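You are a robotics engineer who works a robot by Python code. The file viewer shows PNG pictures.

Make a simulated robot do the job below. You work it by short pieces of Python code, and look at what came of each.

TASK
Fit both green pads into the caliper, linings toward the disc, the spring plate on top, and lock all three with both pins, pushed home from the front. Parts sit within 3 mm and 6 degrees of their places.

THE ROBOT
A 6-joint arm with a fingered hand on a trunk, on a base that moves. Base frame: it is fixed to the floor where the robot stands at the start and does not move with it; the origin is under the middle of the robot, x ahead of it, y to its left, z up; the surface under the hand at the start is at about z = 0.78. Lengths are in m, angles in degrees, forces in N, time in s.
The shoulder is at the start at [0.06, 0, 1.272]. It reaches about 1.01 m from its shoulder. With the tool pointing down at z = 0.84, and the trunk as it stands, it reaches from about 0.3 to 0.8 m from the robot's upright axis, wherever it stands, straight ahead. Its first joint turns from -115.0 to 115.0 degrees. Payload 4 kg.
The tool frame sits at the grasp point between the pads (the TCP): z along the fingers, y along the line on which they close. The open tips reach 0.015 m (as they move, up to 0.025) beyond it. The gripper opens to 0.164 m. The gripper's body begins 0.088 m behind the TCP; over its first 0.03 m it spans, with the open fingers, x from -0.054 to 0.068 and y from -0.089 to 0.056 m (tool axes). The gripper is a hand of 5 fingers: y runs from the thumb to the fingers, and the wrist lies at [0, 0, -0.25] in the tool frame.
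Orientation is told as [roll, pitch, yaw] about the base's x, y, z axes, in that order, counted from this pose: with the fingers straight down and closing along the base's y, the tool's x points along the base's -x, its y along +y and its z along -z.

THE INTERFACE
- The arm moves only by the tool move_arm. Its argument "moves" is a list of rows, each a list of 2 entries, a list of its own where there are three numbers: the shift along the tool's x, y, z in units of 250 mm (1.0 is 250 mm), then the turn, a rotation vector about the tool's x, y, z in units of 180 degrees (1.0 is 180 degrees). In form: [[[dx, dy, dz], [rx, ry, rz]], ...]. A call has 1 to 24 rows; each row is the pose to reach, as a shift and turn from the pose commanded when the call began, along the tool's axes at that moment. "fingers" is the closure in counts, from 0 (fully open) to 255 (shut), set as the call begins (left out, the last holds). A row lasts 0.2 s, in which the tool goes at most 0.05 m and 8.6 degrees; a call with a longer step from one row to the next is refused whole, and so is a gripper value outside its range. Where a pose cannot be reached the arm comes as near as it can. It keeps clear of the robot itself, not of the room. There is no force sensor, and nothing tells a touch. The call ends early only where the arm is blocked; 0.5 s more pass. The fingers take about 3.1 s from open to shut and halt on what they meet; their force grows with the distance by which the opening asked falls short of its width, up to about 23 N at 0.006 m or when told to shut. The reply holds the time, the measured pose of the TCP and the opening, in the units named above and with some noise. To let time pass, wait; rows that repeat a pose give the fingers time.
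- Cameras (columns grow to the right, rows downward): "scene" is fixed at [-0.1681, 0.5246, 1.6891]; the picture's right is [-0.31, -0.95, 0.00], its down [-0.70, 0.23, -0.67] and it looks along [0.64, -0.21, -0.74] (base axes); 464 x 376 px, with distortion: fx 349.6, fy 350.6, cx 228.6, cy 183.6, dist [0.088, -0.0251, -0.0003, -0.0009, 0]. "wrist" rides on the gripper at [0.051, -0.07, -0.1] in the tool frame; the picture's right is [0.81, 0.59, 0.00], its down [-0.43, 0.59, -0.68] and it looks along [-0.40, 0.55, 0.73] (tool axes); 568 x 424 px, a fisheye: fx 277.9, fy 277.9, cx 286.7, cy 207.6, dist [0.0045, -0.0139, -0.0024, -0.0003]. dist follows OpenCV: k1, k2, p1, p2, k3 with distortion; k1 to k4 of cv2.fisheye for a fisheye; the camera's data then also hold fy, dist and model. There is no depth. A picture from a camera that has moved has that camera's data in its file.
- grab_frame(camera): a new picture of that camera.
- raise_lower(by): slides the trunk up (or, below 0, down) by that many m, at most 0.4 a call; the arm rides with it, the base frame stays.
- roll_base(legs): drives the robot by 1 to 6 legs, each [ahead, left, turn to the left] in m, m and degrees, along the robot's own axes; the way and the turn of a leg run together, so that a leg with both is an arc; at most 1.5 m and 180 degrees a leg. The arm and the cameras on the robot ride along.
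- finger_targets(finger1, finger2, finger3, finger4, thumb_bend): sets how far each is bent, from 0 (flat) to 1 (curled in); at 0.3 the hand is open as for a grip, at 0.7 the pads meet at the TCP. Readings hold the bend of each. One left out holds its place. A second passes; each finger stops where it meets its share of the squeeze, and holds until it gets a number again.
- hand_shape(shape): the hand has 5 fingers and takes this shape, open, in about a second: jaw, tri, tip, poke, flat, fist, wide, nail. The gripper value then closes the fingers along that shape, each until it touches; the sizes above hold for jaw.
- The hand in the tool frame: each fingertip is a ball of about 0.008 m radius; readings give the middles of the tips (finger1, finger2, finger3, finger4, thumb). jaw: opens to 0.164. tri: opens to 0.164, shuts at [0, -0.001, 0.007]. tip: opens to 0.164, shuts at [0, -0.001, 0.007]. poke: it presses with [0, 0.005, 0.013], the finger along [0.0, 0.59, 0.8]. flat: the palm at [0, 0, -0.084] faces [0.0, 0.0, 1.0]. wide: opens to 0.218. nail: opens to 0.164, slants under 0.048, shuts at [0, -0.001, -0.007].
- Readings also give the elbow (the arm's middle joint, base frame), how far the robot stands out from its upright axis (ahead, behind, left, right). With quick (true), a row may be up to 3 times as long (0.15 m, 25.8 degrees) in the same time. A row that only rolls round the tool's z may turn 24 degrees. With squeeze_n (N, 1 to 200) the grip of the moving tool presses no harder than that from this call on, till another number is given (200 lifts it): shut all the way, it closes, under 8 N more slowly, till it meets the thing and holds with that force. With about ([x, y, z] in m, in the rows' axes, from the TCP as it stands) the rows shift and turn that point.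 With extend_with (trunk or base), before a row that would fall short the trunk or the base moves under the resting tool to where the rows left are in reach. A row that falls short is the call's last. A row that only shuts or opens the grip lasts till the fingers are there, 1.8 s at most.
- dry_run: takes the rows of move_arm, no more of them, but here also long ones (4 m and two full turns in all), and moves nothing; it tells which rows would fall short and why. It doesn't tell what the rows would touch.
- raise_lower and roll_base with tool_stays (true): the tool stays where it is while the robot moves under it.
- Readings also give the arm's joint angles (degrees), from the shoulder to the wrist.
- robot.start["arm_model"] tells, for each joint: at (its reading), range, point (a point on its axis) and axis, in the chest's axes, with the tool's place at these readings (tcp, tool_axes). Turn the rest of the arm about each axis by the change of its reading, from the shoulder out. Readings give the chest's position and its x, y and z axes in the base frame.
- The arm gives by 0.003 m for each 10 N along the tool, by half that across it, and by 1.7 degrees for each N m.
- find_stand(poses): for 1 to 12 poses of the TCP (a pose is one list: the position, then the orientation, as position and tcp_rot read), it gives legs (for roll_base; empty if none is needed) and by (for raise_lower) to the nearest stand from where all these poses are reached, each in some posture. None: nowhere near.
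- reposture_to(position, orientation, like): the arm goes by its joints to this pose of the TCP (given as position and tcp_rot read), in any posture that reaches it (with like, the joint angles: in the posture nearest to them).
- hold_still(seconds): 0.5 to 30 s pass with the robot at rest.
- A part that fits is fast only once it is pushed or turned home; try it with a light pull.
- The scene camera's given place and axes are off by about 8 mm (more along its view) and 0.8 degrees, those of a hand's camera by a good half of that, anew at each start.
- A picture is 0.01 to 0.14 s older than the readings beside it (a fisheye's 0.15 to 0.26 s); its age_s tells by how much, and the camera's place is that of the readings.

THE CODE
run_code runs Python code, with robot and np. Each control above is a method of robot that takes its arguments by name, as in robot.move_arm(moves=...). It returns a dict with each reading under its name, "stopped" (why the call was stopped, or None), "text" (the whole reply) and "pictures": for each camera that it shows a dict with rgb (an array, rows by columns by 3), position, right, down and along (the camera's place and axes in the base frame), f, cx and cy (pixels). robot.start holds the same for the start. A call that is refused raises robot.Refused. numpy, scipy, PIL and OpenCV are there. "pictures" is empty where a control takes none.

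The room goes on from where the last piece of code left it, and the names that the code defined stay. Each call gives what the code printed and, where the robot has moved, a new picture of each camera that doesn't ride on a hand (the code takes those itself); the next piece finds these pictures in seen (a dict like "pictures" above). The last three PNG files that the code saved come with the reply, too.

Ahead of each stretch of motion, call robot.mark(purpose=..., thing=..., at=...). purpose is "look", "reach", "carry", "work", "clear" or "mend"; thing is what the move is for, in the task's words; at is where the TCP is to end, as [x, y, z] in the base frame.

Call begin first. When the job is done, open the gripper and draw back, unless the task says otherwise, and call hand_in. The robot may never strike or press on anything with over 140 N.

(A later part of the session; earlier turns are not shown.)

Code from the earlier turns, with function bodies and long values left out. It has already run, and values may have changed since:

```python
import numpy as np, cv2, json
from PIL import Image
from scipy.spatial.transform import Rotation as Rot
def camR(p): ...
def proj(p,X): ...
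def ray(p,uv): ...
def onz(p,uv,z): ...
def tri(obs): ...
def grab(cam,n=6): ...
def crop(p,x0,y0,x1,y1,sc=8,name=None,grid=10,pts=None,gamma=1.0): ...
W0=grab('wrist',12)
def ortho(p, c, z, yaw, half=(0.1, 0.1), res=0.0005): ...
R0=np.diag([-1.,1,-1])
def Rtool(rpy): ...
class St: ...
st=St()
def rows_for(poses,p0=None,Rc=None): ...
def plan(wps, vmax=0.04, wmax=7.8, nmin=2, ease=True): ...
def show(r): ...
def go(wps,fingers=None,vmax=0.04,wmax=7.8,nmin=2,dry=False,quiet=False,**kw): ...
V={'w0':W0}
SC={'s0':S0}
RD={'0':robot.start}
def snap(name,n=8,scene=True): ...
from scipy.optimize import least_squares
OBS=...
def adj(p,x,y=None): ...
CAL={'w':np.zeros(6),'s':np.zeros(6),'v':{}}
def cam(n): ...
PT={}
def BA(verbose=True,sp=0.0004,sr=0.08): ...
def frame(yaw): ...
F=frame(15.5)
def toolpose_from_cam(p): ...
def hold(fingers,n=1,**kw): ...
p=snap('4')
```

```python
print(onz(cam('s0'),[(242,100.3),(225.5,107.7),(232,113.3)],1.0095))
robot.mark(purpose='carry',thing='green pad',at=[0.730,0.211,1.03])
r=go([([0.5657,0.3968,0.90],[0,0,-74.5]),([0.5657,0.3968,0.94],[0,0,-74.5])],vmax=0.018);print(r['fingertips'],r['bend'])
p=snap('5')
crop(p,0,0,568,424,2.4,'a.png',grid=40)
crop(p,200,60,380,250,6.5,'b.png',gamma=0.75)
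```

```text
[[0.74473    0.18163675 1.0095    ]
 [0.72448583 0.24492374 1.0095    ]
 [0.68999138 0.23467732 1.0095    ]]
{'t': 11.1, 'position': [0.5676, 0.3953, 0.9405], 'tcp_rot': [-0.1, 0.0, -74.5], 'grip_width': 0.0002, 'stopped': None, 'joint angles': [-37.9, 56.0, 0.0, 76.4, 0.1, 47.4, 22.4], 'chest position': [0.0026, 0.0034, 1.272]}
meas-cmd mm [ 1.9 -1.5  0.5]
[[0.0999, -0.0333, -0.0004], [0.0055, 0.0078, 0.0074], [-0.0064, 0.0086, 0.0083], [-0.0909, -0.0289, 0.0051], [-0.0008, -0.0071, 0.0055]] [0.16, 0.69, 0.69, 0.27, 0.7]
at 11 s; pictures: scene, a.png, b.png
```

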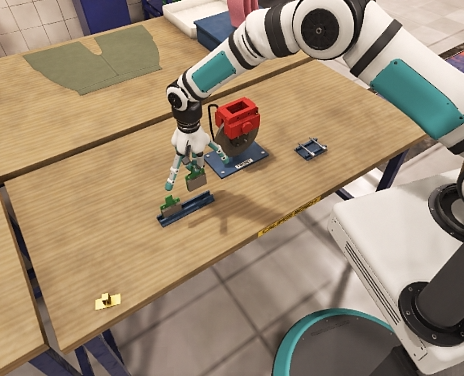

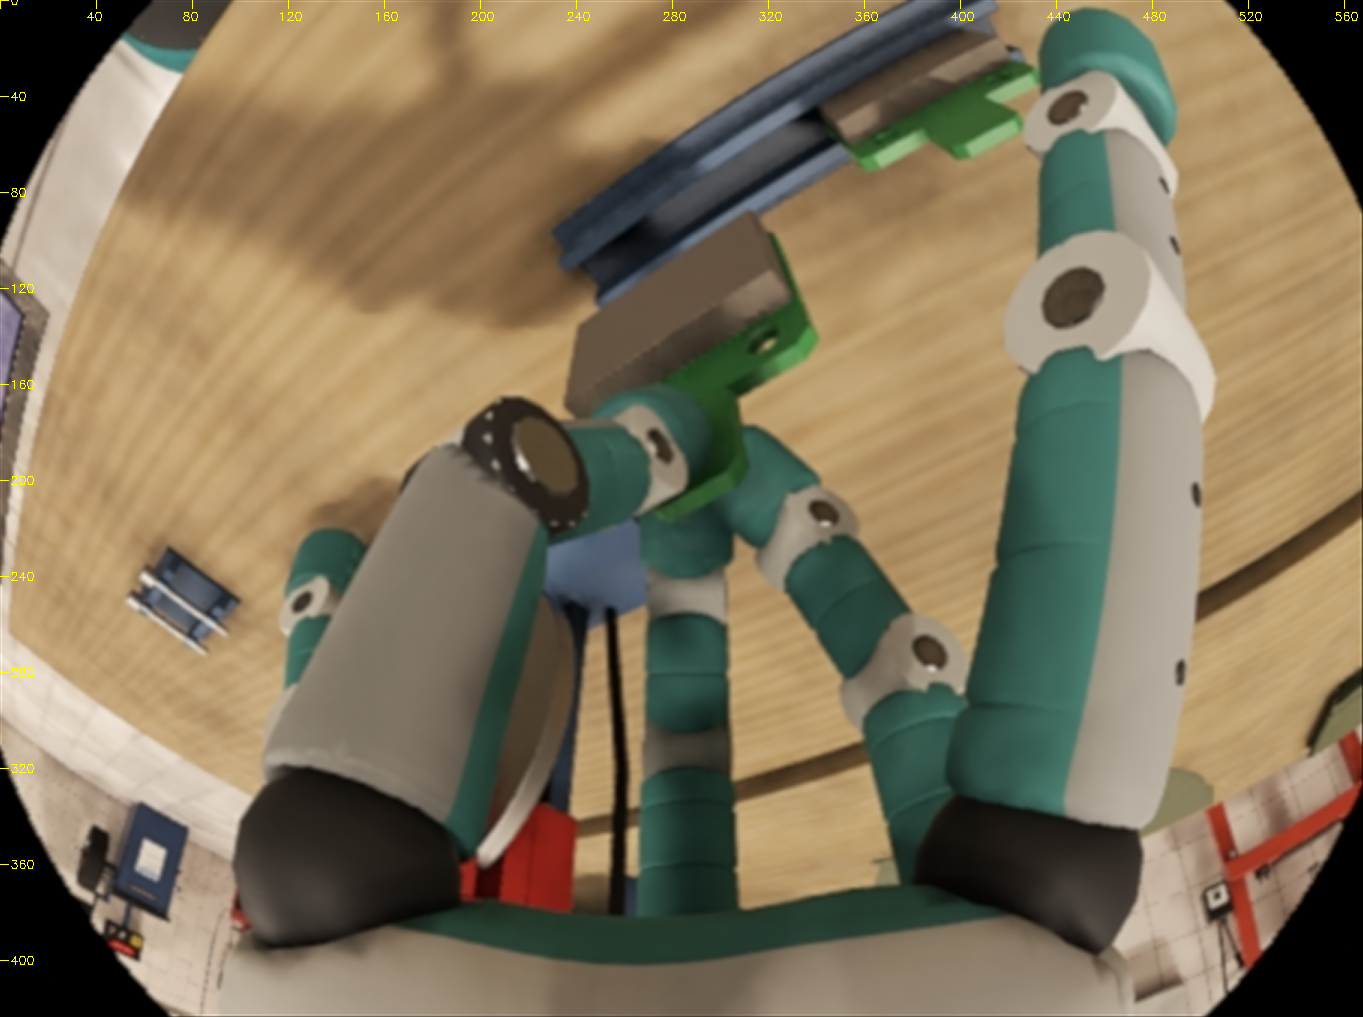

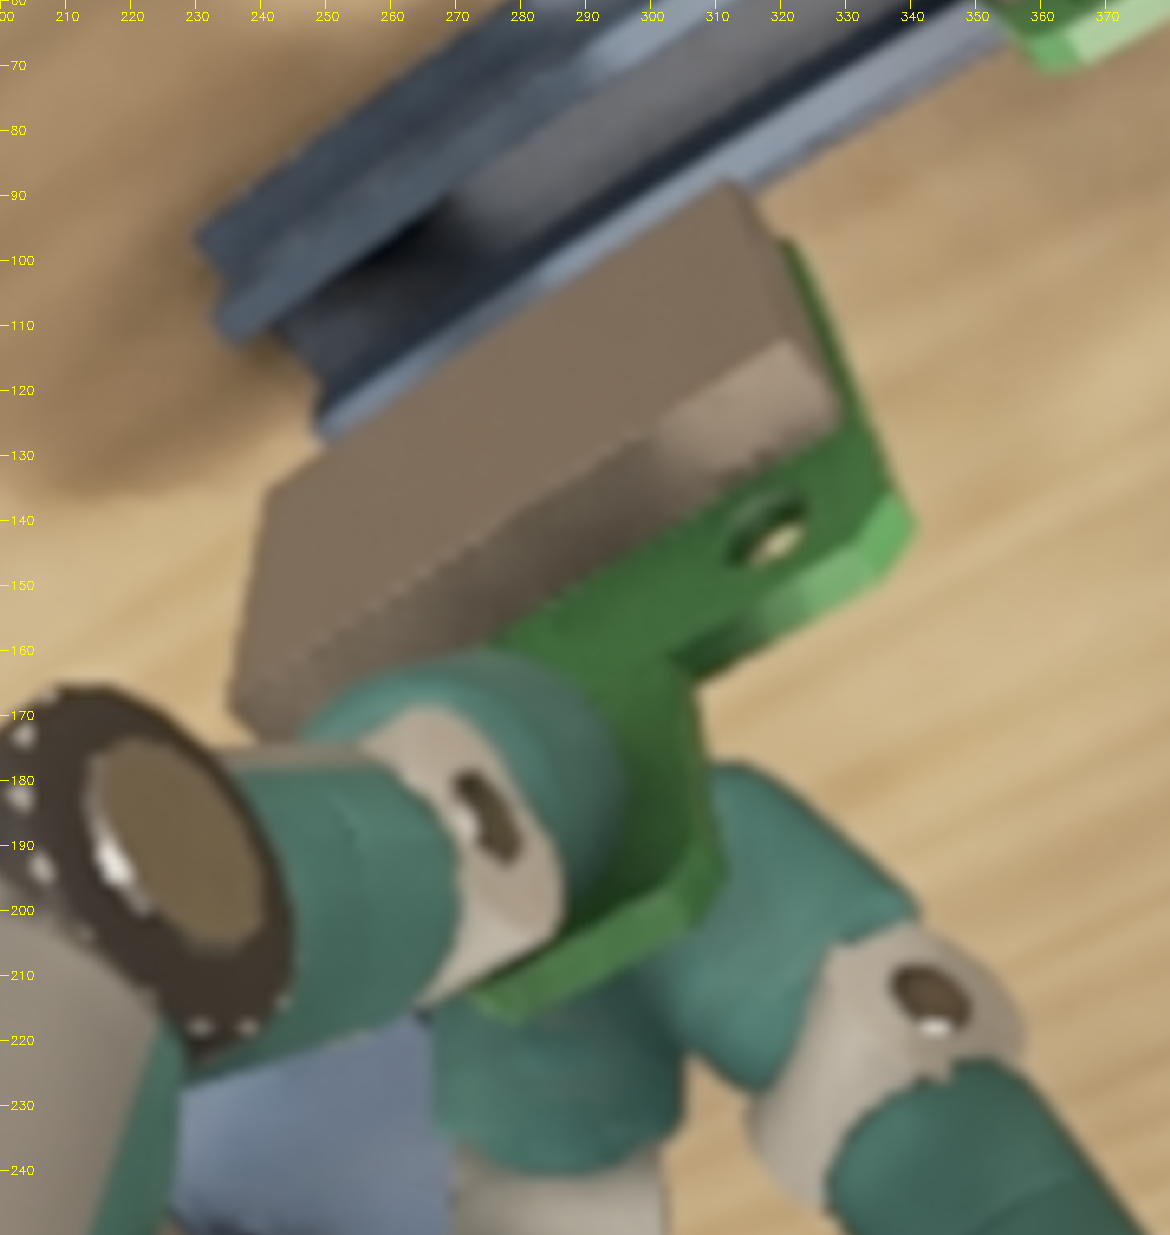

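```python
PN=['tb','tl','Wb','Wl','Wt','ct','zs','cs','ha','hz','zl','zb','zbb']
pad0=dict(tb=5,tl=10,Wb=33,Wl=30.5,Wt=11,ct=2.5,zs=23.5,cs=4,ha=21,hz=32,zl=42,zb=86,zbb=88)
def padpt(name,m):
    # pad frame: x = away from the lining, y = left (seen from lining side), z = up; origin tab top centre
    k,fb,lr=name.split('_');s=1 if lr=='L' else -1
    x=-m['tb']/2 if fb=='f' else m['tb']/2
    if k in('lt','lb'): x=-m['tb']/2-m['tl'] if fb=='f' else -m['tb']/2
    y,z={'lt':(m['Wl'],m['zl']),'lb':(m['Wl'],m['zb']),'bb':(m['Wb'],m['zbb']),'sl':(m['Wb'],m['zs']+m['cs']),'su':(m['Wb']-m['cs'],m['zs']),
     'tr':(m['Wt'],m['zs']),'tl':(m['Wt'],m['ct']),'tu':(m['Wt']-m['ct'],0),'h':(m['ha'],m['hz']),'tc':(0,0)}[k]
    if k=='tc':x=0
    return np.array([x,s*y,-z])*1e-3
PO={('w5','H'):dict(lt_f_L=(321.3,112.3),lt_b_L=(329.5,124.3),lb_f_L=(312.3,86.8),lb_f_R=(241,135.7),lt_f_R=(235,168.5),bb_f_L=(321.8,96.5),sl_f_L=(337.3,135.8),sl_b_L=(341,141),su_f_L=(331.3,144),su_b_L=(335,149.5),tr_f_L=(302.5,161.3),tr_b_L=(306.5,166),tl_f_L=(308,190),tl_b_L=(312,195.5),tu_f_L=(303,196),tu_b_L=(307.3,201.7),tu_b_R=(279,217.3),h_f_L=(317.7,141.7)),
('w3','2'):dict(lt_f_L=(319,108.3),lt_b_L=(327.7,120.3),sl_f_L=(334.3,130.5),sl_b_L=(338.3,136),su_f_L=(328.3,138.8),su_b_L=(332.3,144.3),tr_f_L=(300.3,155.8),tr_b_L=(304.3,160.5),tl_b_L=(307,187.5),tu_f_L=(296.5,188),tu_b_L=(301.5,194),tu_b_R=(275.3,209),tl_f_R=(265.3,202.5),sl_f_R=(240,187),su_b_R=(248.5,193.3),h_f_L=(314.3,136.8)),
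('w2','2'):dict(lt_f_L=(315.3,84.3),lt_b_L=(322.7,93.7),lt_f_R=(246.3,129.8),sl_b_L=(330.7,105),su_f_L=(322.5,106),su_b_L=(325.5,110.5),tr_f_L=(300.7,119.7),tr_b_L=(304,124),tu_b_R=(279,159.3),tl_b_L=(306,140),h_f_L=(312,107)),
('w2','1'):dict(lt_f_R=(358.3,58.3),lt_f_L=(430.8,20.3),sl_f_R=(368.8,76),sl_b_R=(372,82),su_f_R=(375.8,74.8),su_b_R=(379.3,81),tu_f_R=(419.2,72),tu_f_L=(441.3,60.7),tu_b_L=(444,66.5),tu_b_R=(421.8,78),tl_f_R=(413.2,73),tl_b_R=(415.7,79),tl_f_L=(443.3,57.3),tl_b_L=(445.7,62.5),tr_f_L=(425.7,48.2),sl_f_L=(448.8,35.7),h_f_R=(381,66),h_f_L=(432.3,38.3)),
('w1','1'):dict(lt_f_R=(394.5,84.8),lt_f_L=(432.8,82.3),tc_f_L=(426.2,101.7),tr_f_L=(426.8,93)),('w1','2'):dict(lt_f_R=(326.3,92.7),lt_f_L=(370.8,86.5),tc_f_L=(356,108.9),tr_f_L=(360.2,99.8)),
('w0','1'):dict(tc_f_L=(344,194.8)),('w0','2'):dict(tc_f_L=(308.3,170))}
def poseR(y): return Rot.from_euler('xyz',y[3:6],degrees=True).as_matrix()
def fitpads():
    keys=['1','2','H'];x0=np.r_[[pad0[k] for k in PN],PT['tab1']*1e3,0,0,15.5,PT['tab2']*1e3,0,0,15.5,PT['tab2']*1e3+[0,0,68],0,0,15.5]
    C={v:cam(v) for v,_ in PO}
    def res(x,det=False):
        m=dict(zip(PN,x));r=[];D={}
        for (v,k),o in PO.items():
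            y=x[len(PN)+6*keys.index(k):][:6]
            e=proj(C[v],np.array([padpt(n,m) for n in o])@poseR(y).T+y[:3]*1e-3)-np.array(list(o.values()));r.append(e.ravel());D[v,k]=np.abs(e).max().round(1),e.std().round(2)
        return D if det else np.concatenate(r)
    s=least_squares(res,x0,loss='soft_l1',f_scale=0.7);print(res(s.x,True))
    return dict(zip(PN,s.x)),{k:s.x[len(PN)+6*i:][:6] for i,k in enumerate(keys)}
PM,PP=fitpads();print({k:round(v,1) for k,v in PM.items()});print({k:v.round(1) for k,v in PP.items()})
print(toolpose_from_cam(V['w5']))
```

```text
{('w5', 'H'): (np.float64(0.8), np.float64(0.31)), ('w3', '2'): (np.float64(0.9), np.float64(0.34)), ('w2', '2'): (np.float64(1.1), np.float64(0.42)), ('w2', '1'): (np.float64(1.4), np.float64(0.42)), ('w1', '1'): (np.float64(0.9), np.float64(0.38)), ('w1', '2'): (np.float64(0.6), np.float64(0.34)), ('w0', '1'): (np.float64(0.4), np.float64(0.06)), ('w0', '2'): (np.float64(0.2), np.float64(0.02))}
{'tb': np.float64(4.0), 'tl': np.float64(8.9), 'Wb': np.float64(31.8), 'Wl': np.float64(30.1), 'Wt': np.float64(10.7), 'ct': np.float64(2.7), 'zs': np.float64(24.8), 'cs': np.float64(4.2), 'ha': np.float64(20.7), 'hz': np.float64(33.8), 'zl': np.float64(43.2), 'zb': np.float64(82.5), 'zbb': np.float64(81.3)}
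{'1': array([ 5.390e+02,  4.877e+02,  8.767e+02, -1.000e-01,  1.100e+00,
        1.580e+01]), '2': array([5.641e+02, 3.958e+02, 8.774e+02, 7.000e-01, 8.000e-01, 1.570e+01]), 'H': array([ 5.674e+02,  3.979e+02,  9.508e+02, -7.000e-01,  3.000e+00,
        1.560e+01])}
(array([0.56691773, 0.39633142, 0.94127303]), array([-5.64724299e-02,  6.75908866e-02, -7.45171985e+01]))
at 11 s; pictures: none, as the robot has not moved
```

```python
Rm_=np.array([[0.809,0.5878,0],[0,0,0],[0,0,0.]]);a_=np.array([-0.5878*0.6785,0.809*0.6785,0.7346]);Rm_[2]=a_;Rm_[1]=np.cross(a_,Rm_[0])
def virt(p,rpy):
    R=Rtool(rpy);q=dict(W0);q['position']=np.array(p)+R@np.array([0.0509,-0.07,-0.1]);q['right'],q['down'],q['along']=Rm_@R.T
    return adj(q,CAL['w'])
def drawl(o,c,lines,x0,y0,sc,col=(0,255,255)):
    for L in lines:
        L=np.array(L);pts=np.concatenate([np.linspace(L[i],L[i+1],8) for i in range(len(L)-1)])
        uv=(proj(c,pts)-[x0,y0])*sc
        cv2.polylines(o,[np.round(uv*16).astype(np.int32)],False,col,1,cv2.LINE_AA,4)
    return o
Cc=np.array([0.7155,0.2075,1.0095]);Fc=frame(16)
def cal(n,l,z): return Cc+Fc@np.array([n,l,z])*1e-3
win=[cal(-18,33,0),cal(18,33,0),cal(18,-33,0),cal(-18,-33,0),cal(-18,33,0)]
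top=[cal(-28,55,0),cal(28,55,0),cal(28,-55,0),cal(-28,-55,0),cal(-28,55,0)]
def circ(c,r,Fm=None):
    Fm=Fc if Fm is None else Fm
    return [c+Fm@np.array([0,r*np.cos(t),r*np.sin(t)]) for t in np.linspace(0,2*np.pi,17)]
ims=[]
for p in([0.68,0.26,1.16],[0.70,0.235,1.17],[0.735,0.212,1.15],[0.73,0.211,1.11]):
    o=crop(V['w5'],100,0,460,260,1.9,grid=0);ims.append(drawl(o,virt(p,[0,0,-74]),[win,top,circ(cal(-28,21,-12),.004),circ(cal(-28,-21,-12),.004)],100,0,1.9))
Image.fromarray(np.vstack([np.hstack(ims[:2]),np.hstack(ims[2:])])).save('a.png')
go([([0.575,0.39,1.02],[0,0,-74.5]),([0.63,0.32,1.135],[0,0,-74]),([0.70,0.235,1.16],[0,0,-74])],dry=True)
```

```text
every row is in reach
fingertips at the last pose, as now bent (base frame): [[0.641, 0.321, 1.161], [0.706, 0.242, 1.153], [0.709, 0.23, 1.153], [0.697, 0.139, 1.156], [0.693, 0.232, 1.155]]
at 11 s; pictures: scene, a.png
```

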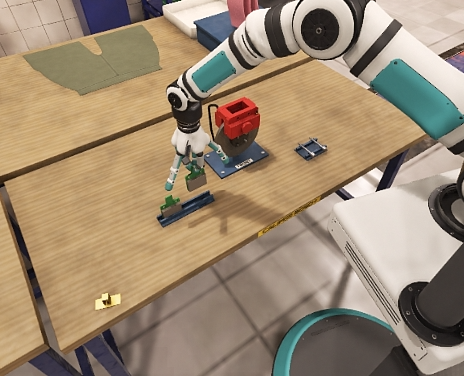

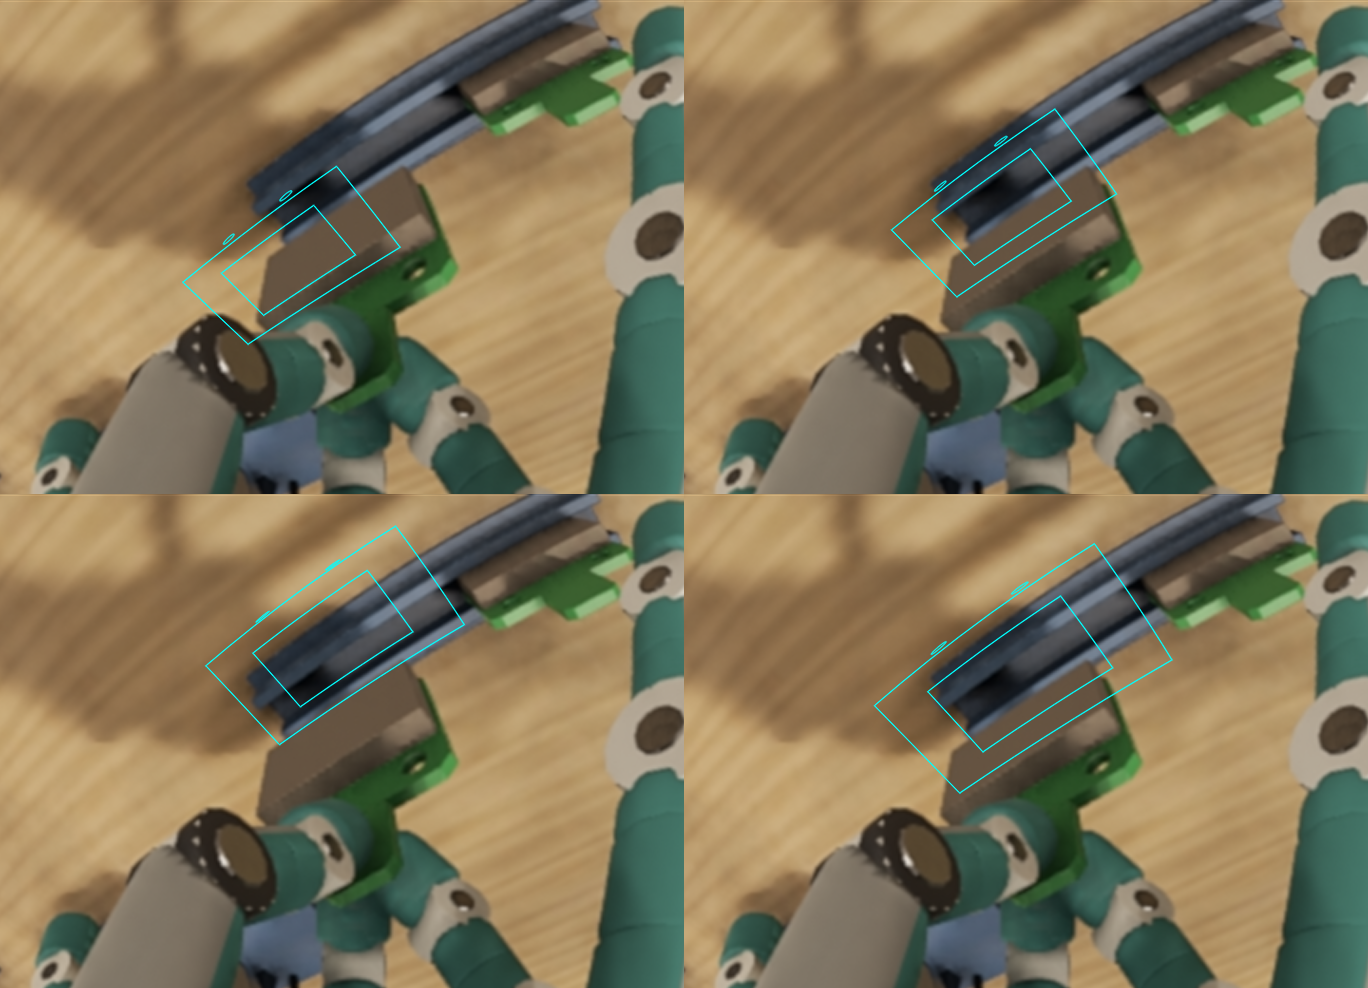

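```python
r=go([([0.578,0.385,1.04],[0,0,-74.5]),([0.645,0.31,1.135],[0,0,-74]),([0.735,0.212,1.15],[0,0,-74])],vmax=0.035);print(r['fingertips'],r['bend'])
p=snap('6',12)
o=crop(p,0,0,568,424,2.4,grid=40);Image.fromarray(o).save('a.png')
crop(p,180,0,380,150,6.8,'b.png',gamma=0.7)
```

```text
{'t': 14.5, 'position': [0.7358, 0.2112, 1.151], 'tcp_rot': [-0.2, -0.3, -74.0], 'grip_width': 0.0001, 'stopped': None, 'joint angles': [-17.4, 52.0, 0.0, 51.3, -0.2, 76.7, 1.4], 'chest position': [0.0034, 0.002, 1.2718]}
meas-cmd mm [ 0.8 -0.8  1. ]
[[0.0999, -0.0333, -0.0004], [0.005, 0.0087, 0.0084], [-0.0064, 0.0086, 0.0083], [-0.0909, -0.0289, 0.0051], [-0.0003, -0.0061, 0.0049]] [0.16, 0.68, 0.68, 0.27, 0.71]
at 15 s; pictures: scene, a.png, b.png
```

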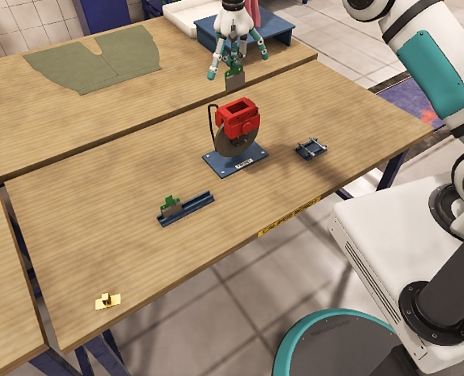

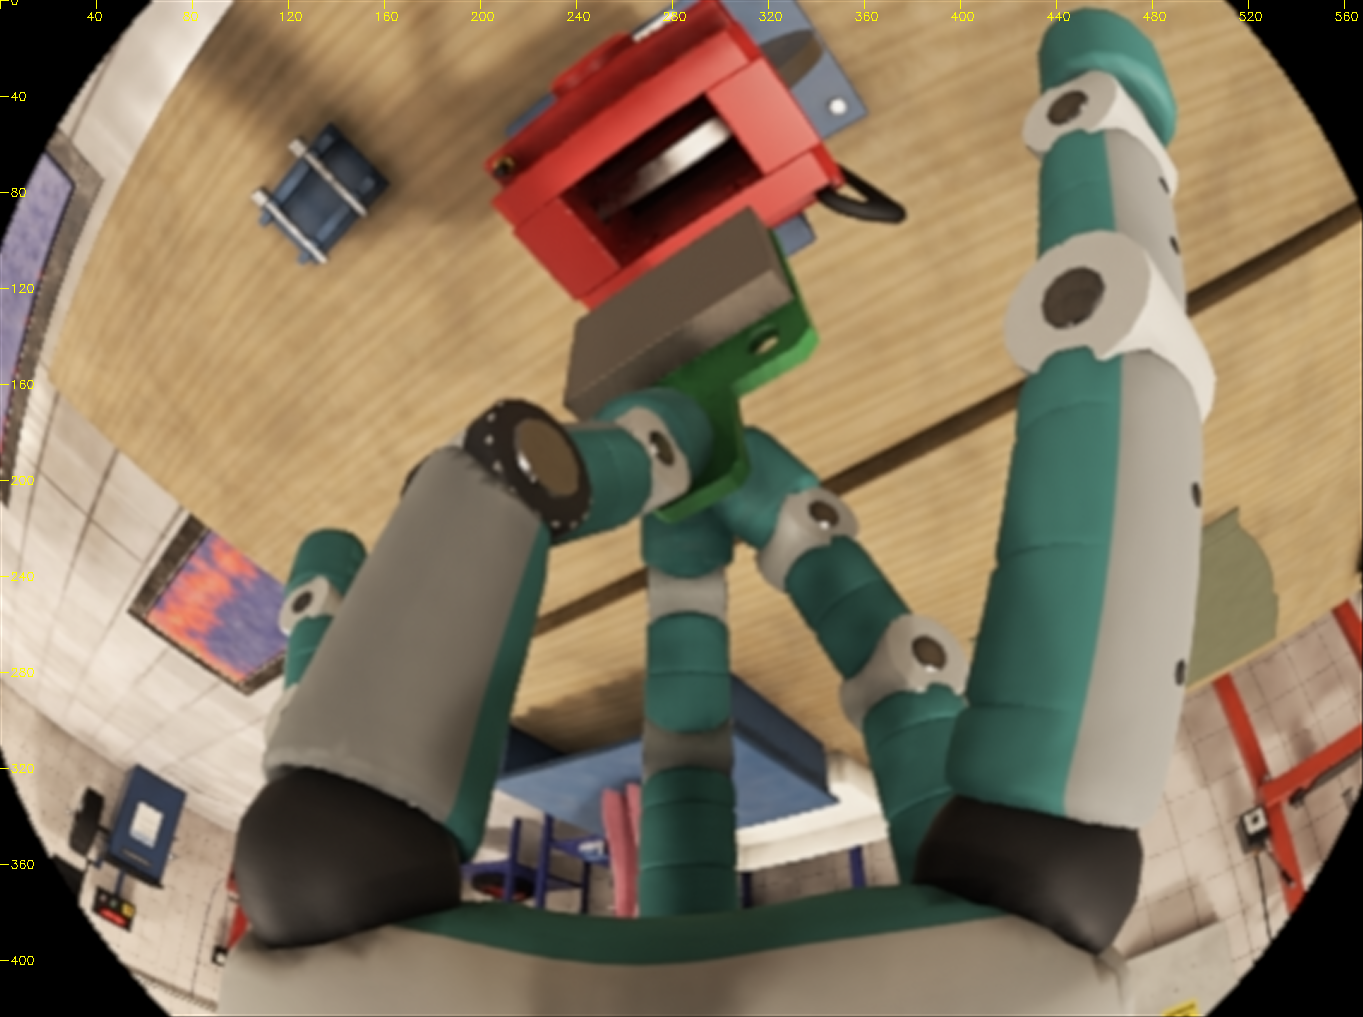

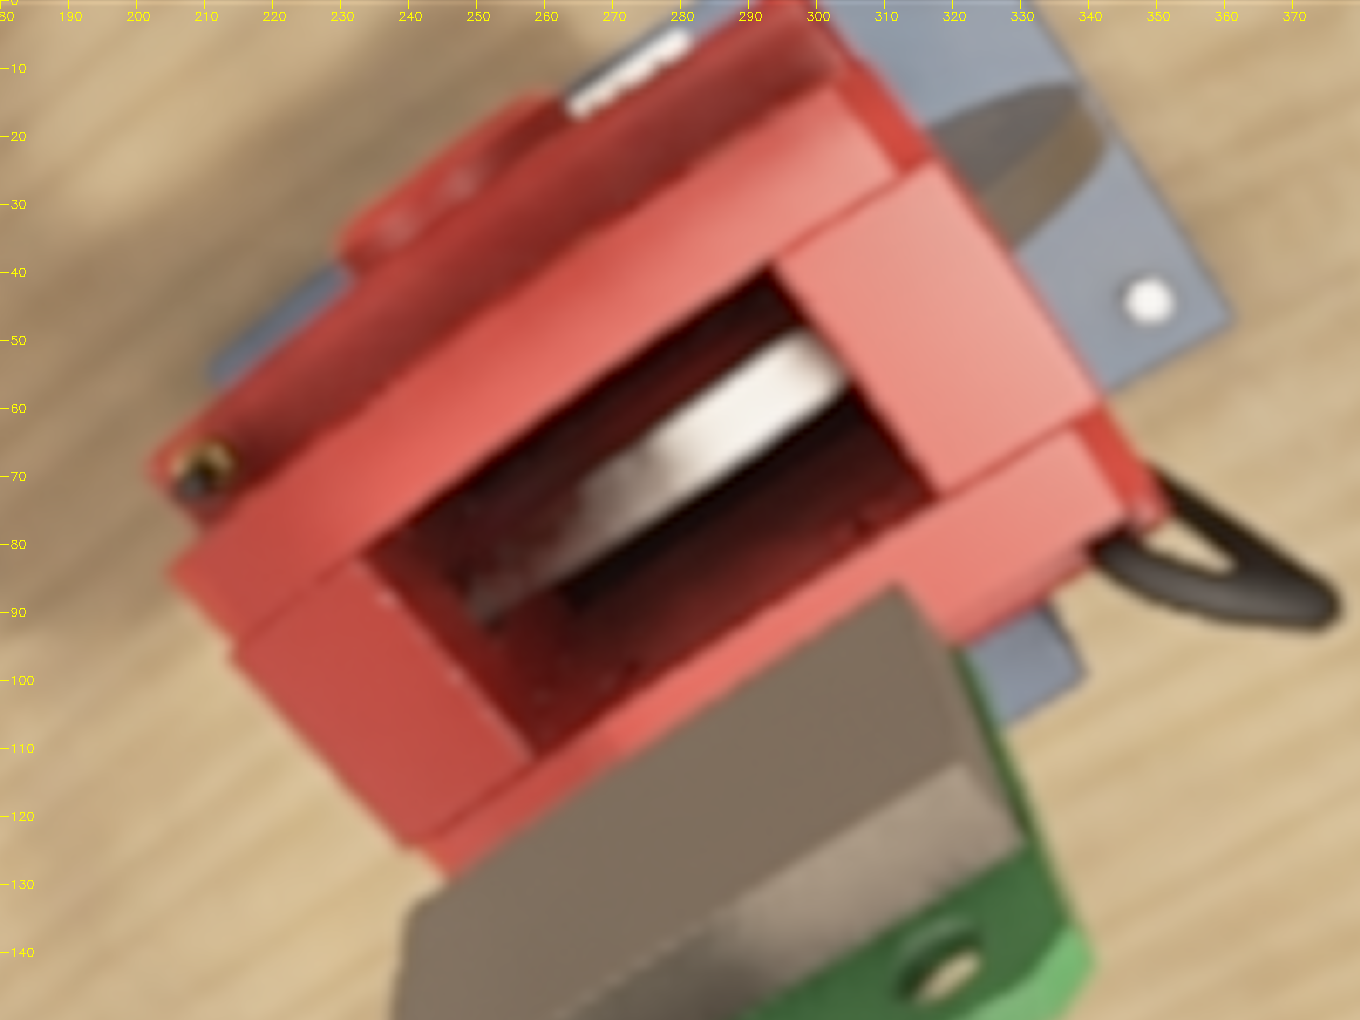

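```python
crop(SC['s6'],205,55,275,145,12,'a.png');crop(V['w6'],95,45,170,120,12,'b.png');crop(V['w6'],225,30,325,120,12,'c.png',gamma=0.55)
```

```text
at 15 s; pictures: a.png, b.png, c.png
```

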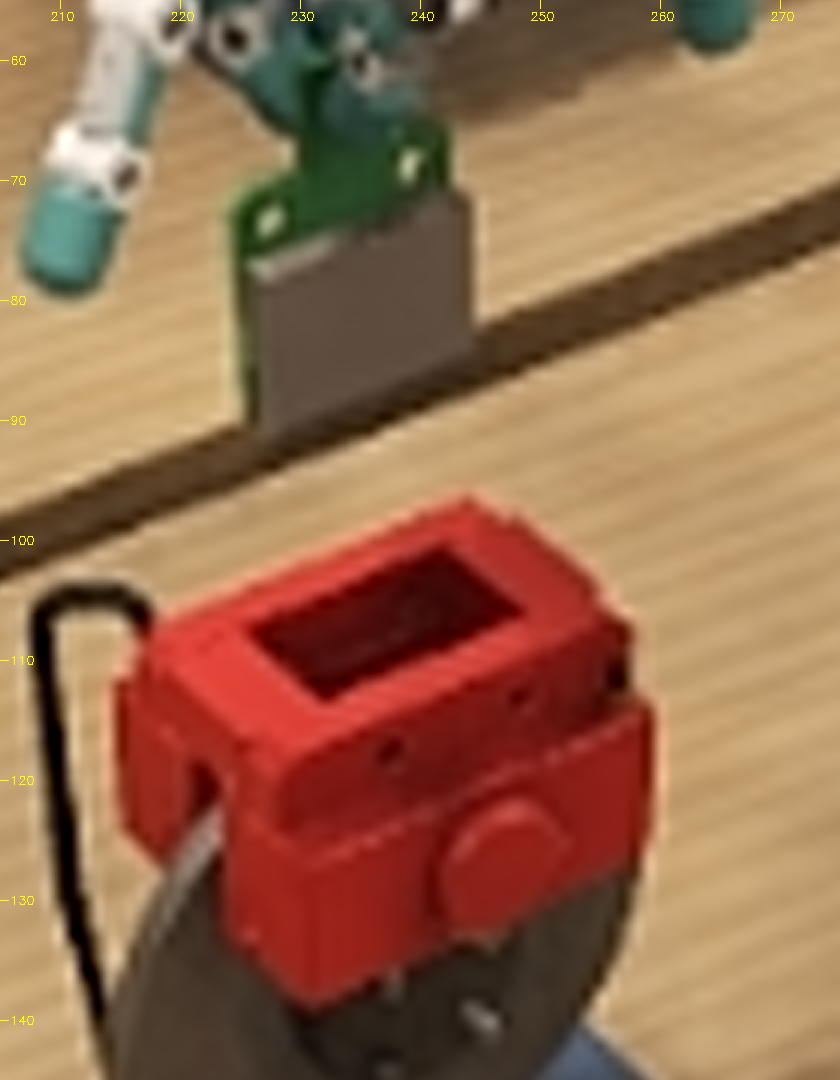

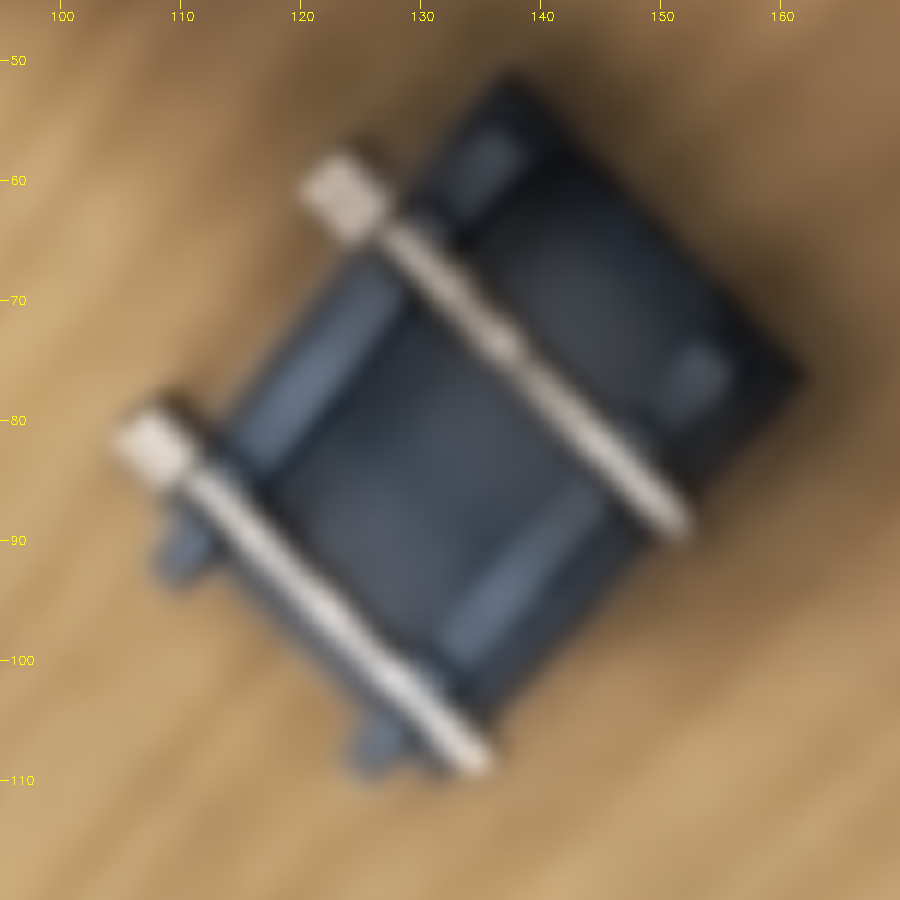

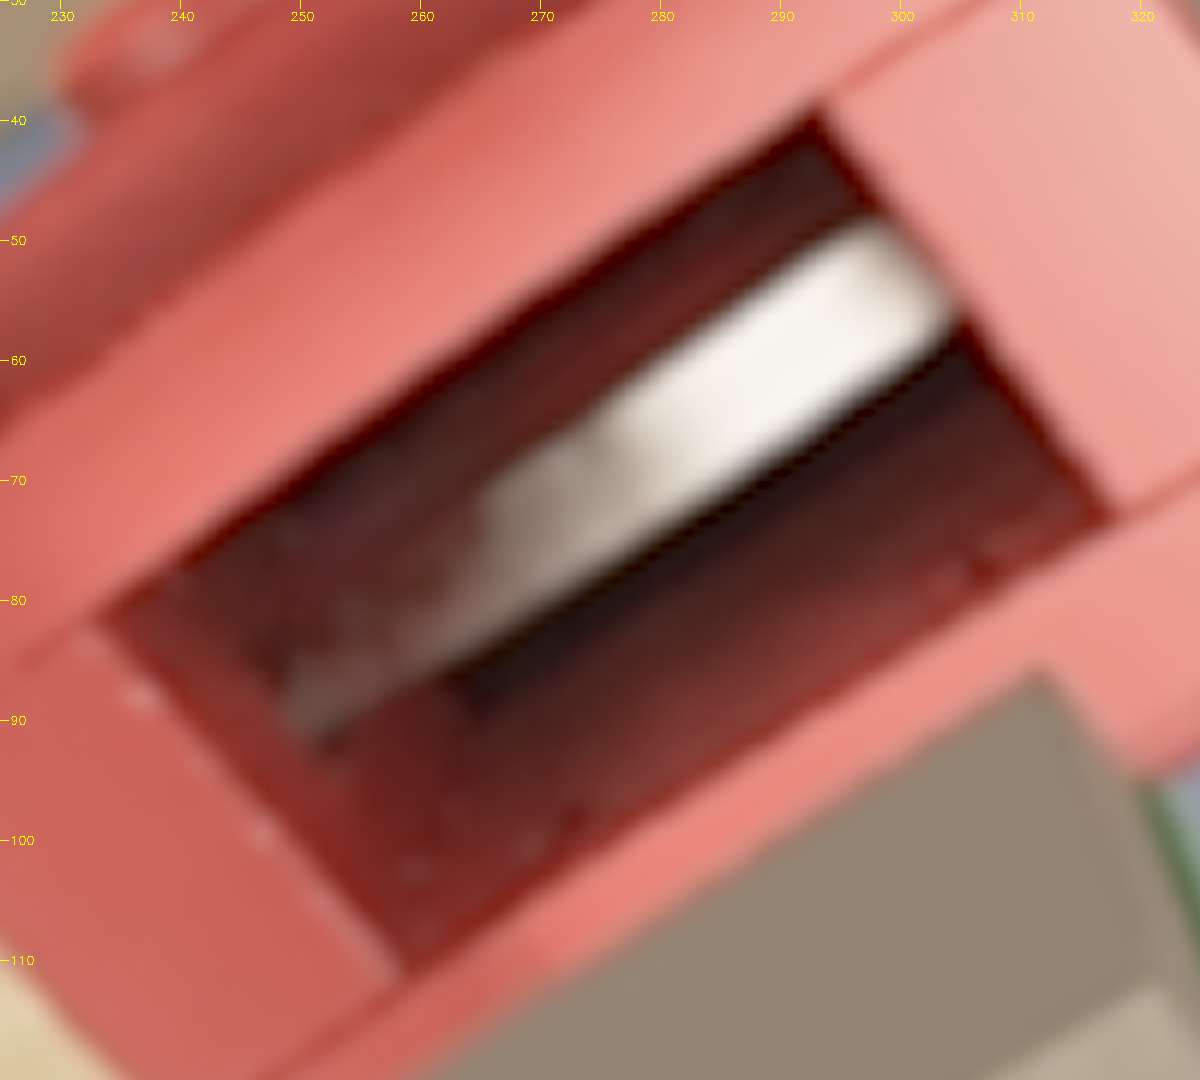

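```python
OBS['winNL'].update(w6=(293.1,38.2),s0=(232,113.5));OBS['winFL'].update(w6=(318.3,73),s0=(225.2,107.4))
OBS['winNR']={'w6':(232.5,81.5),'s0':(249,106)};OBS['winFR']={'w6':(258.8,111.8),'s0':(242.2,100.3)}
OBS['boltFL']['w6']=(349,44.3);OBS['cornerFL']['w6']=(361.8,46.6);OBS['pinLtip']['w6']=(152.2,89.5);OBS['pinRtip']['w6']=(135.2,109.3)
OBS['holeL']['s0']=(237.6,117.6);OBS['holeR']={'s0':(248.2,113.1),'w0':(149.7,162)}
OBS['headL']={'w6':(123.8,61.5),'w2':(57.7,250.3),'s0':(312.3,153.3)};OBS['headR']={'w6':(107.8,82.3),'w2':(52.3,260),'s0':(323.5,146.7)}
BA()
def pw(ks,o=None,Fm=None):
    for k in ks: print(k,((Fc if Fm is None else Fm).T@(PT[k]-(Cc if o is None else o))*1e3).round(1))
Cc=np.mean([PT[k] for k in('winNL','winFL','winNR','winFR')],0);print(Cc)
pw(['winNL','winFL','winNR','winFR','holeL','holeR'])
```

```text
wrist [ 0.8  1.1 -2.3] [ 0.17  0.05 -0.09] +- [1.5 2.8 3. ] [0.13 0.21 0.15] scene [1.2 8.5 6.5] [ 0.    0.32 -0.97]
boltL [0.6546 0.283  0.7964] [1.2 1.2 4.1] {'s0': [0.1, -0.1], 'w0': [0.2, -0.4], 'w1': [-0.1, -0.2], 'w2': [0.1, 0.1], 'w3': [0.2, 0.1]}
boltR [0.7031 0.1126 0.7951] [3.  1.4 6.1] {'s0': [-0.0, -0.0], 'w0': [0.0, -0.0]}
boltFL [0.7534 0.3098 0.7953] [1.7 1.2 4.6] {'s0': [0.0, -0.1], 'w1': [0.1, -0.0], 'w6': [-0.1, 0.0]}
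corner [0.6355 0.2938 0.7892] [1.2 1.1 4.1] {'s0': [0.1, 0.3], 'w0': [0.1, 0.1], 'w1': [-0.2, -0.1], 'w3': [0.1, 0.1]}
cornerFL [0.7634 0.3297 0.7916] [1.8 1.3 4.7] {'s0': [-0.5, -0.6], 'w1': [0.1, -0.2], 'w6': [-0.2, 0.0]}
winNL [0.6882 0.2348 1.0091] [1.2 1.  4. ] {'s0': [-0.1, -0.0], 'w0': [0.4, -0.2], 'w1': [-0.2, 0.2], 'w6': [0.1, 0.1]}
winFL [0.7253 0.2451 1.0089] [1.3 1.  4.1] {'s0': [-0.1, 0.1], 'w0': [-0.5, 0.5], 'w1': [-0.2, -0.4], 'w6': [0.1, -0.1]}
holeL [0.6753 0.2199 0.9968] [1.5 1.  4.1] {'s0': [0.1, 0.4], 'w0': [-0.1, 0.2], 'w1': [-0.1, -0.0]}
tab1 [0.5395 0.4899 0.874 ] [1.7 1.4 4.5] {'s0': [0.0, 0.2], 'w0': [0.1, 0.2], 'w1': [0.1, 0.4], 'w2': [-0.1, -0.1]}
tab2 [0.5642 0.3969 0.8759] [1.3 1.1 4. ] {'s0': [0.1, -0.3], 'w0': [0.2, 0.2], 'w1': [-0.0, 0.1], 'w2': [0.4, 0.3], 'w3': [-0.4, -0.3]}
rackR [0.5512 0.3446 0.7865] [1.1 1.1 4.1] {'s0': [0.3, -0.3], 'w0': [0.0, 0.2], 'w1': [-0.2, 0.7], 'w2': [-0.2, -0.3], 'w3': [0.1, -0.2]}
rackL [0.4998 0.5278 0.7856] [1.8 1.7 4.8] {'s0': [-0.0, 0.0], 'w0': [0.2, 0.0], 'w1': [-0.1, 0.1]}
pinLtip [ 0.6969 -0.0281  0.8037] [1.5 1.6 4.6] {'s0': [-0.0, -0.3], 'w0': [-0.5, -0.3], 'w1': [0.6, 0.0], 'w6': [-0.1, -0.3]}
pinRtip [ 0.7132 -0.0823  0.8036] [1.5 1.7 4.5] {'s0': [0.1, -0.5], 'w0': [-0.4, -0.3], 'w1': [0.6, 0.5], 'w2': [-0.3, -0.3], 'w6': [0.1, -0.4]}
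l1R [0.5347 0.456  0.836 ] [1.7 1.3 5.2] {'w1': [0.0, -0.2], 'w2': [0.0, 0.1]}
l1L [0.5182 0.5119 0.8385] [ 2.4  4.8 10. ] {'w1': [0.1, -0.2], 'w2': [-0.0, 0.1]}
l2R [0.5608 0.3645 0.8326] [1.3 1.1 4.2] {'w1': [-0.0, -0.5], 'w2': [0.1, 0.2]}
l2L [0.5439 0.4232 0.8353] [1.5 1.1 4.5] {'w1': [-0.0, 0.3], 'w2': [-0.0, -0.2], 'w3': [-0.0, 0.0]}
h1R [0.5406 0.4675 0.8458] [1.9 1.6 5.4] {'w1': [-0.0, -0.0], 'w2': [0.0, 0.0]}
h1L [0.526  0.5014 0.8575] [2.6 4.1 8.9] {'w1': [0.0, -0.3], 'w2': [0.0, 0.1]}
h2L [0.5556 0.4162 0.8435] [1.5 1.1 4.3] {'w1': [-0.2, 0.2], 'w2': [-0.2, -0.6], 'w3': [0.2, 0.3]}
sh1L [0.5302 0.4937 0.8619] [2.4 3.2 7.5] {'w1': [-0.0, -0.0], 'w2': [0.0, 0.0]}
sh2L [0.5586 0.4069 0.8527] [1.4 1.1 4.2] {'w1': [0.1, -0.4], 'w2': [0.0, 0.5], 'w3': [-0.0, -0.2]}
winNR [0.7057 0.171  1.0097] [1.3 1.3 4.5] {'s0': [-0.1, 0.0], 'w6': [-0.0, 0.0]}
winFR [0.7428 0.1812 1.0095] [1.6 1.3 4.7] {'s0': [-0.2, 0.0], 'w6': [-0.1, 0.0]}
holeR [0.6872 0.1797 0.9967] [2.8 1.1 4.8] {'s0': [0.1, 0.2], 'w0': [-0.0, 0.1]}
headL [ 0.6232 -0.0486  0.8059] [1.3 1.7 4.4] {'s0': [0.0, 0.4], 'w2': [-0.2, 0.1], 'w6': [0.2, 0.1]}
headR [ 0.6381 -0.1015  0.8071] [1.5 2.  4.5] {'s0': [0.1, 0.7], 'w2': [-0.3, 0.2], 'w6': [0.3, 0.2]}
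None
[0.71548046 0.20801477 1.00928699]
winNL [-18.9  33.2  -0.2]
winFL [19.6 32.9 -0.4]
winNR [-19.6 -32.8   0.4]
winFR [ 18.8 -33.3   0.2]
holeL [-35.3  22.5 -12.5]
holeR [-35.  -19.5 -12.6]
at 15 s; pictures: none, as the robot has not moved
```

```python
from scipy.ndimage import map_coordinates, gaussian_filter
def edge_meas(c,segs,rng=2.5,step=2.5,thr=2.0):
    # segs: list of (A,B,t0,t1) world; returns (seg index,t,uv measured,normal,strength)
    im=c['rgb'];out=[]
    for i,(A,B,t0,t1) in enumerate(segs):
        e=proj(c,[A+(B-A)*t0,A+(B-A)*t1]);n=max(2,int(np.linalg.norm(e[1]-e[0])/step))
        for t in np.linspace(t0,t1,n):
            u=proj(c,[A+(B-A)*t,A+(B-A)*(t+0.01)]);d=u[1]-u[0];d/=np.linalg.norm(d);nn=np.array([-d[1],d[0]])
            s=np.arange(-rng-0.75,rng+0.76,0.125)
            pr=np.zeros((len(s),3))
            for k in(-1,0,1):
                P=u[0]+s[:,None]*nn+k*d
                pr+=np.stack([map_coordinates(im[...,ch],[P[:,1],P[:,0]],order=1,mode='nearest') for ch in range(3)],1)/3
            g=np.linalg.norm(pr[12:]-pr[:-12],axis=1)/1.5;ss=s[6:-6];j=np.argmax(g)
            if j in(0,len(g)-1) or g[j]<thr: continue
            w=np.clip(g-0.75*g[j],0,None)*(np.abs(ss-ss[j])<1.3);out.append((i,t,u[0]+nn*(w@ss/w.sum()),nn,g[j]))
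    return out
def fit_edges(items,x0,prior=None,iters=(2.5,2.0,1.5),fs=0.35):
    # items: list of (camera, fn(x)->segs)
    x=np.array(x0,float)
    for rng in iters:
        M=[edge_meas(c,fn(x),rng) for c,fn in items]
        def res(x):
            r=[]
            for (c,fn),m in zip(items,M):
                if not m: continue
                S=fn(x);X=np.array([S[i][0]+(S[i][1]-S[i][0])*t for i,t,*_ in m])
                r.append(((proj(c,X)-np.array([a[2] for a in m]))*np.array([a[3] for a in m])).sum(1))
            if prior is not None:r.append(prior(x))
            return np.concatenate(r)
        s=least_squares(res,x,loss='soft_l1',f_scale=fs);x=s.x
    sd=np.sqrt(np.diag(np.linalg.pinv(s.jac.T@s.jac)))*0.5
    return x,sd,np.median(np.abs(s.fun)),M
def drawsegs(c,segs,box,sc,name=None,gamma=0.75,M=None):
    o=crop(c,*box,sc,gamma=gamma);drawl(o,c,[[A+(B-A)*a,A+(B-A)*b] for A,B,a,b in segs],box[0],box[1],sc)
    if M:
        for m in M: cv2.circle(o,tuple(np.round((m[2]-box[:2])*sc).astype(int).tolist()),2,(255,0,255),-1)
    if name:Image.fromarray(o).save(name)
    return o
def padsegs(y,m,E):
    R=poseR(y);return [(R@padpt(a,m)+y[:3]*1e-3,R@padpt(b,m)+y[:3]*1e-3,t0,t1) for a,b,t0,t1 in E]
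E_H=[('lb_f_L','lb_f_R',.06,.94),('lb_f_R','lt_f_R',.1,.9),('lt_f_L','lt_f_R',.05,.6),('lt_b_L','lt_b_R',.05,.58),('lb_f_L','lb_b_L',.25,.75),('bb_b_L','sl_b_L',.15,.9),('lt_f_L','lt_b_L',.2,.8),
 ('su_b_L','tr_b_L',.1,.9),('su_f_L','tr_f_L',.1,.5),('tr_b_L','tl_b_L',.1,.4),('tu_b_L','tu_b_R',.1,.9),('tu_f_L','tu_f_R',.1,.7),('sl_b_L','su_b_L',.3,.7)]
E_3=[('lt_f_L','lt_f_R',.05,.58),('lt_b_L','lt_b_R',.05,.6),('lt_f_L','lt_b_L',.2,.8),('bb_b_L','sl_b_L',.5,.9),('su_b_L','tr_b_L',.1,.9),('su_f_L','tr_f_L',.1,.5),('tr_b_L','tl_b_L',.1,.9),('tu_b_L','tu_b_R',.1,.9),('tu_f_L','tu_f_R',.1,.9),('tr_f_R','tl_f_R',.3,.9),('su_b_R','tr_b_R',.1,.7),('sl_b_L','su_b_L',.3,.7),('tl_b_L','tu_b_L',.3,.7)]
E_2=[('lt_f_L','lt_f_R',.05,.4),('lt_b_L','lt_b_R',.05,.8),('lt_f_L','lt_b_L',.2,.8),('lb_f_R','lt_f_R',.6,.9),('su_b_L','tr_b_L',.1,.9),('su_f_L','tr_f_L',.1,.9),('tr_b_L','tl_b_L',.1,.9),('tu_b_L','tu_b_R',.1,.9),('tr_f_R','tl_f_R',.5,.9)]
E_1=[('lt_f_L','lt_f_R',.05,.4),('lt_f_L','lt_f_R',.8,.95),('lt_b_L','lt_b_R',.1,.9),('lb_f_L','lt_f_L',.6,.9),('su_b_R','tr_b_R',.1,.9),('su_f_R','tr_f_R',.1,.7),('su_f_L','tr_f_L',.2,.9),('tr_f_L','tl_f_L',.4,.9),('tu_b_L','tu_b_R',.1,.9),('tu_f_L','tu_f_R',.1,.9),('tr_b_R','tl_b_R',.1,.9),('bb_b_R','sl_b_R',.8,.95),('bb_f_L','sl_f_L',.8,.95)]
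PM,PP=fitpads()
c5,c6=cam('w5'),cam('w6')
def campose(c): return np.array(c['position']),camR(c).T
def transfer(y,ca,cb):
    pa,Ra=campose(ca);pb,Rb=campose(cb);R=Rb@Ra.T
    return np.r_[(pb+R@(y[:3]*1e-3-pa))*1e3,Rot.from_matrix(R@poseR(y)).as_euler('xyz',degrees=True)]
nP=len(PN);x0=np.r_[[PM[k] for k in PN],PP['1'],PP['2'],PP['H'],transfer(PP['H'],c5,c6)]
mm=lambda x:dict(zip(PN,x[:nP]));Y=lambda x,i:x[nP+6*i:nP+6*i+6]
items=[(cam('w2'),lambda x:padsegs(Y(x,0),mm(x),E_1)),(cam('w2'),lambda x:padsegs(Y(x,1),mm(x),E_2)),(cam('w3'),lambda x:padsegs(Y(x,1),mm(x),E_3)),(c5,lambda x:padsegs(Y(x,2),mm(x),E_H)),(c6,lambda x:padsegs(Y(x,3),mm(x),E_H))]
x,sd,e,M=fit_edges(items,x0,prior=lambda x:np.r_[(x[:nP]-x0[:nP])/2.0,(x[nP:nP+12]-x0[nP:nP+12])/3])
np.set_printoptions(suppress=True,linewidth=160)
print(e,{k:round(float(v),1) for k,v in mm(x).items()},sd[:nP].round(1))
for i in range(4):print(Y(x,i).round(1),sd[nP+6*i:nP+6*i+6].round(1))
PM2=mm(x);YH6=Y(x,3)
drawsegs(c6,items[4][1](x),(220,70,360,230),7,'a.png',M=M[4])
drawsegs(cam('s6'),padsegs(YH6,PM2,[(a,b,0,1) for a,b,*_ in E_H]),(210,50,260,100),16,'b.png')
print(toolpose_from_cam(V['w6']))
```

```text
{('w5', 'H'): (np.float64(0.8), np.float64(0.31)), ('w3', '2'): (np.float64(0.9), np.float64(0.34)), ('w2', '2'): (np.float64(1.1), np.float64(0.41)), ('w2', '1'): (np.float64(1.4), np.float64(0.42)), ('w1', '1'): (np.float64(0.8), np.float64(0.38)), ('w1', '2'): (np.float64(0.6), np.float64(0.3)), ('w0', '1'): (np.float64(0.4), np.float64(0.03)), ('w0', '2'): (np.float64(0.4), np.float64(0.04))}
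0.144116323078009 {'tb': 4.4, 'tl': 9.1, 'Wb': 31.5, 'Wl': 30.8, 'Wt': 10.5, 'ct': 2.9, 'zs': 25.4, 'cs': 3.7, 'ha': 20.8, 'hz': 34.0, 'zl': 42.7, 'zb': 83.5, 'zbb': 81.8} [0.1 0.1 0.2 0.2 0.1 0.4 0.2 0.3 1.  1.  0.3 0.9 1. ]
[538.2 488.7 877.3  -0.7   0.3  15.4] [0.5 0.5 1.1 0.4 0.3 0.2]
[563.4 397.1 877.4  -0.1   0.1  15.6] [0.4 0.2 0.5 0.4 0.3 0.2]
[567.1 399.2 950.2  -1.    2.7  15.5] [0.7 0.2 0.8 0.3 0.4 0.2]
[ 737.1  214.2 1159.6   -0.9    4.2   15.8] [0.7 0.3 0.8 0.3 0.4 0.2]
(array([0.73633076, 0.21108603, 1.15080112]), array([ -0.17989814,  -0.2385333 , -73.99601038]))
at 15 s; pictures: a.png, b.png
```

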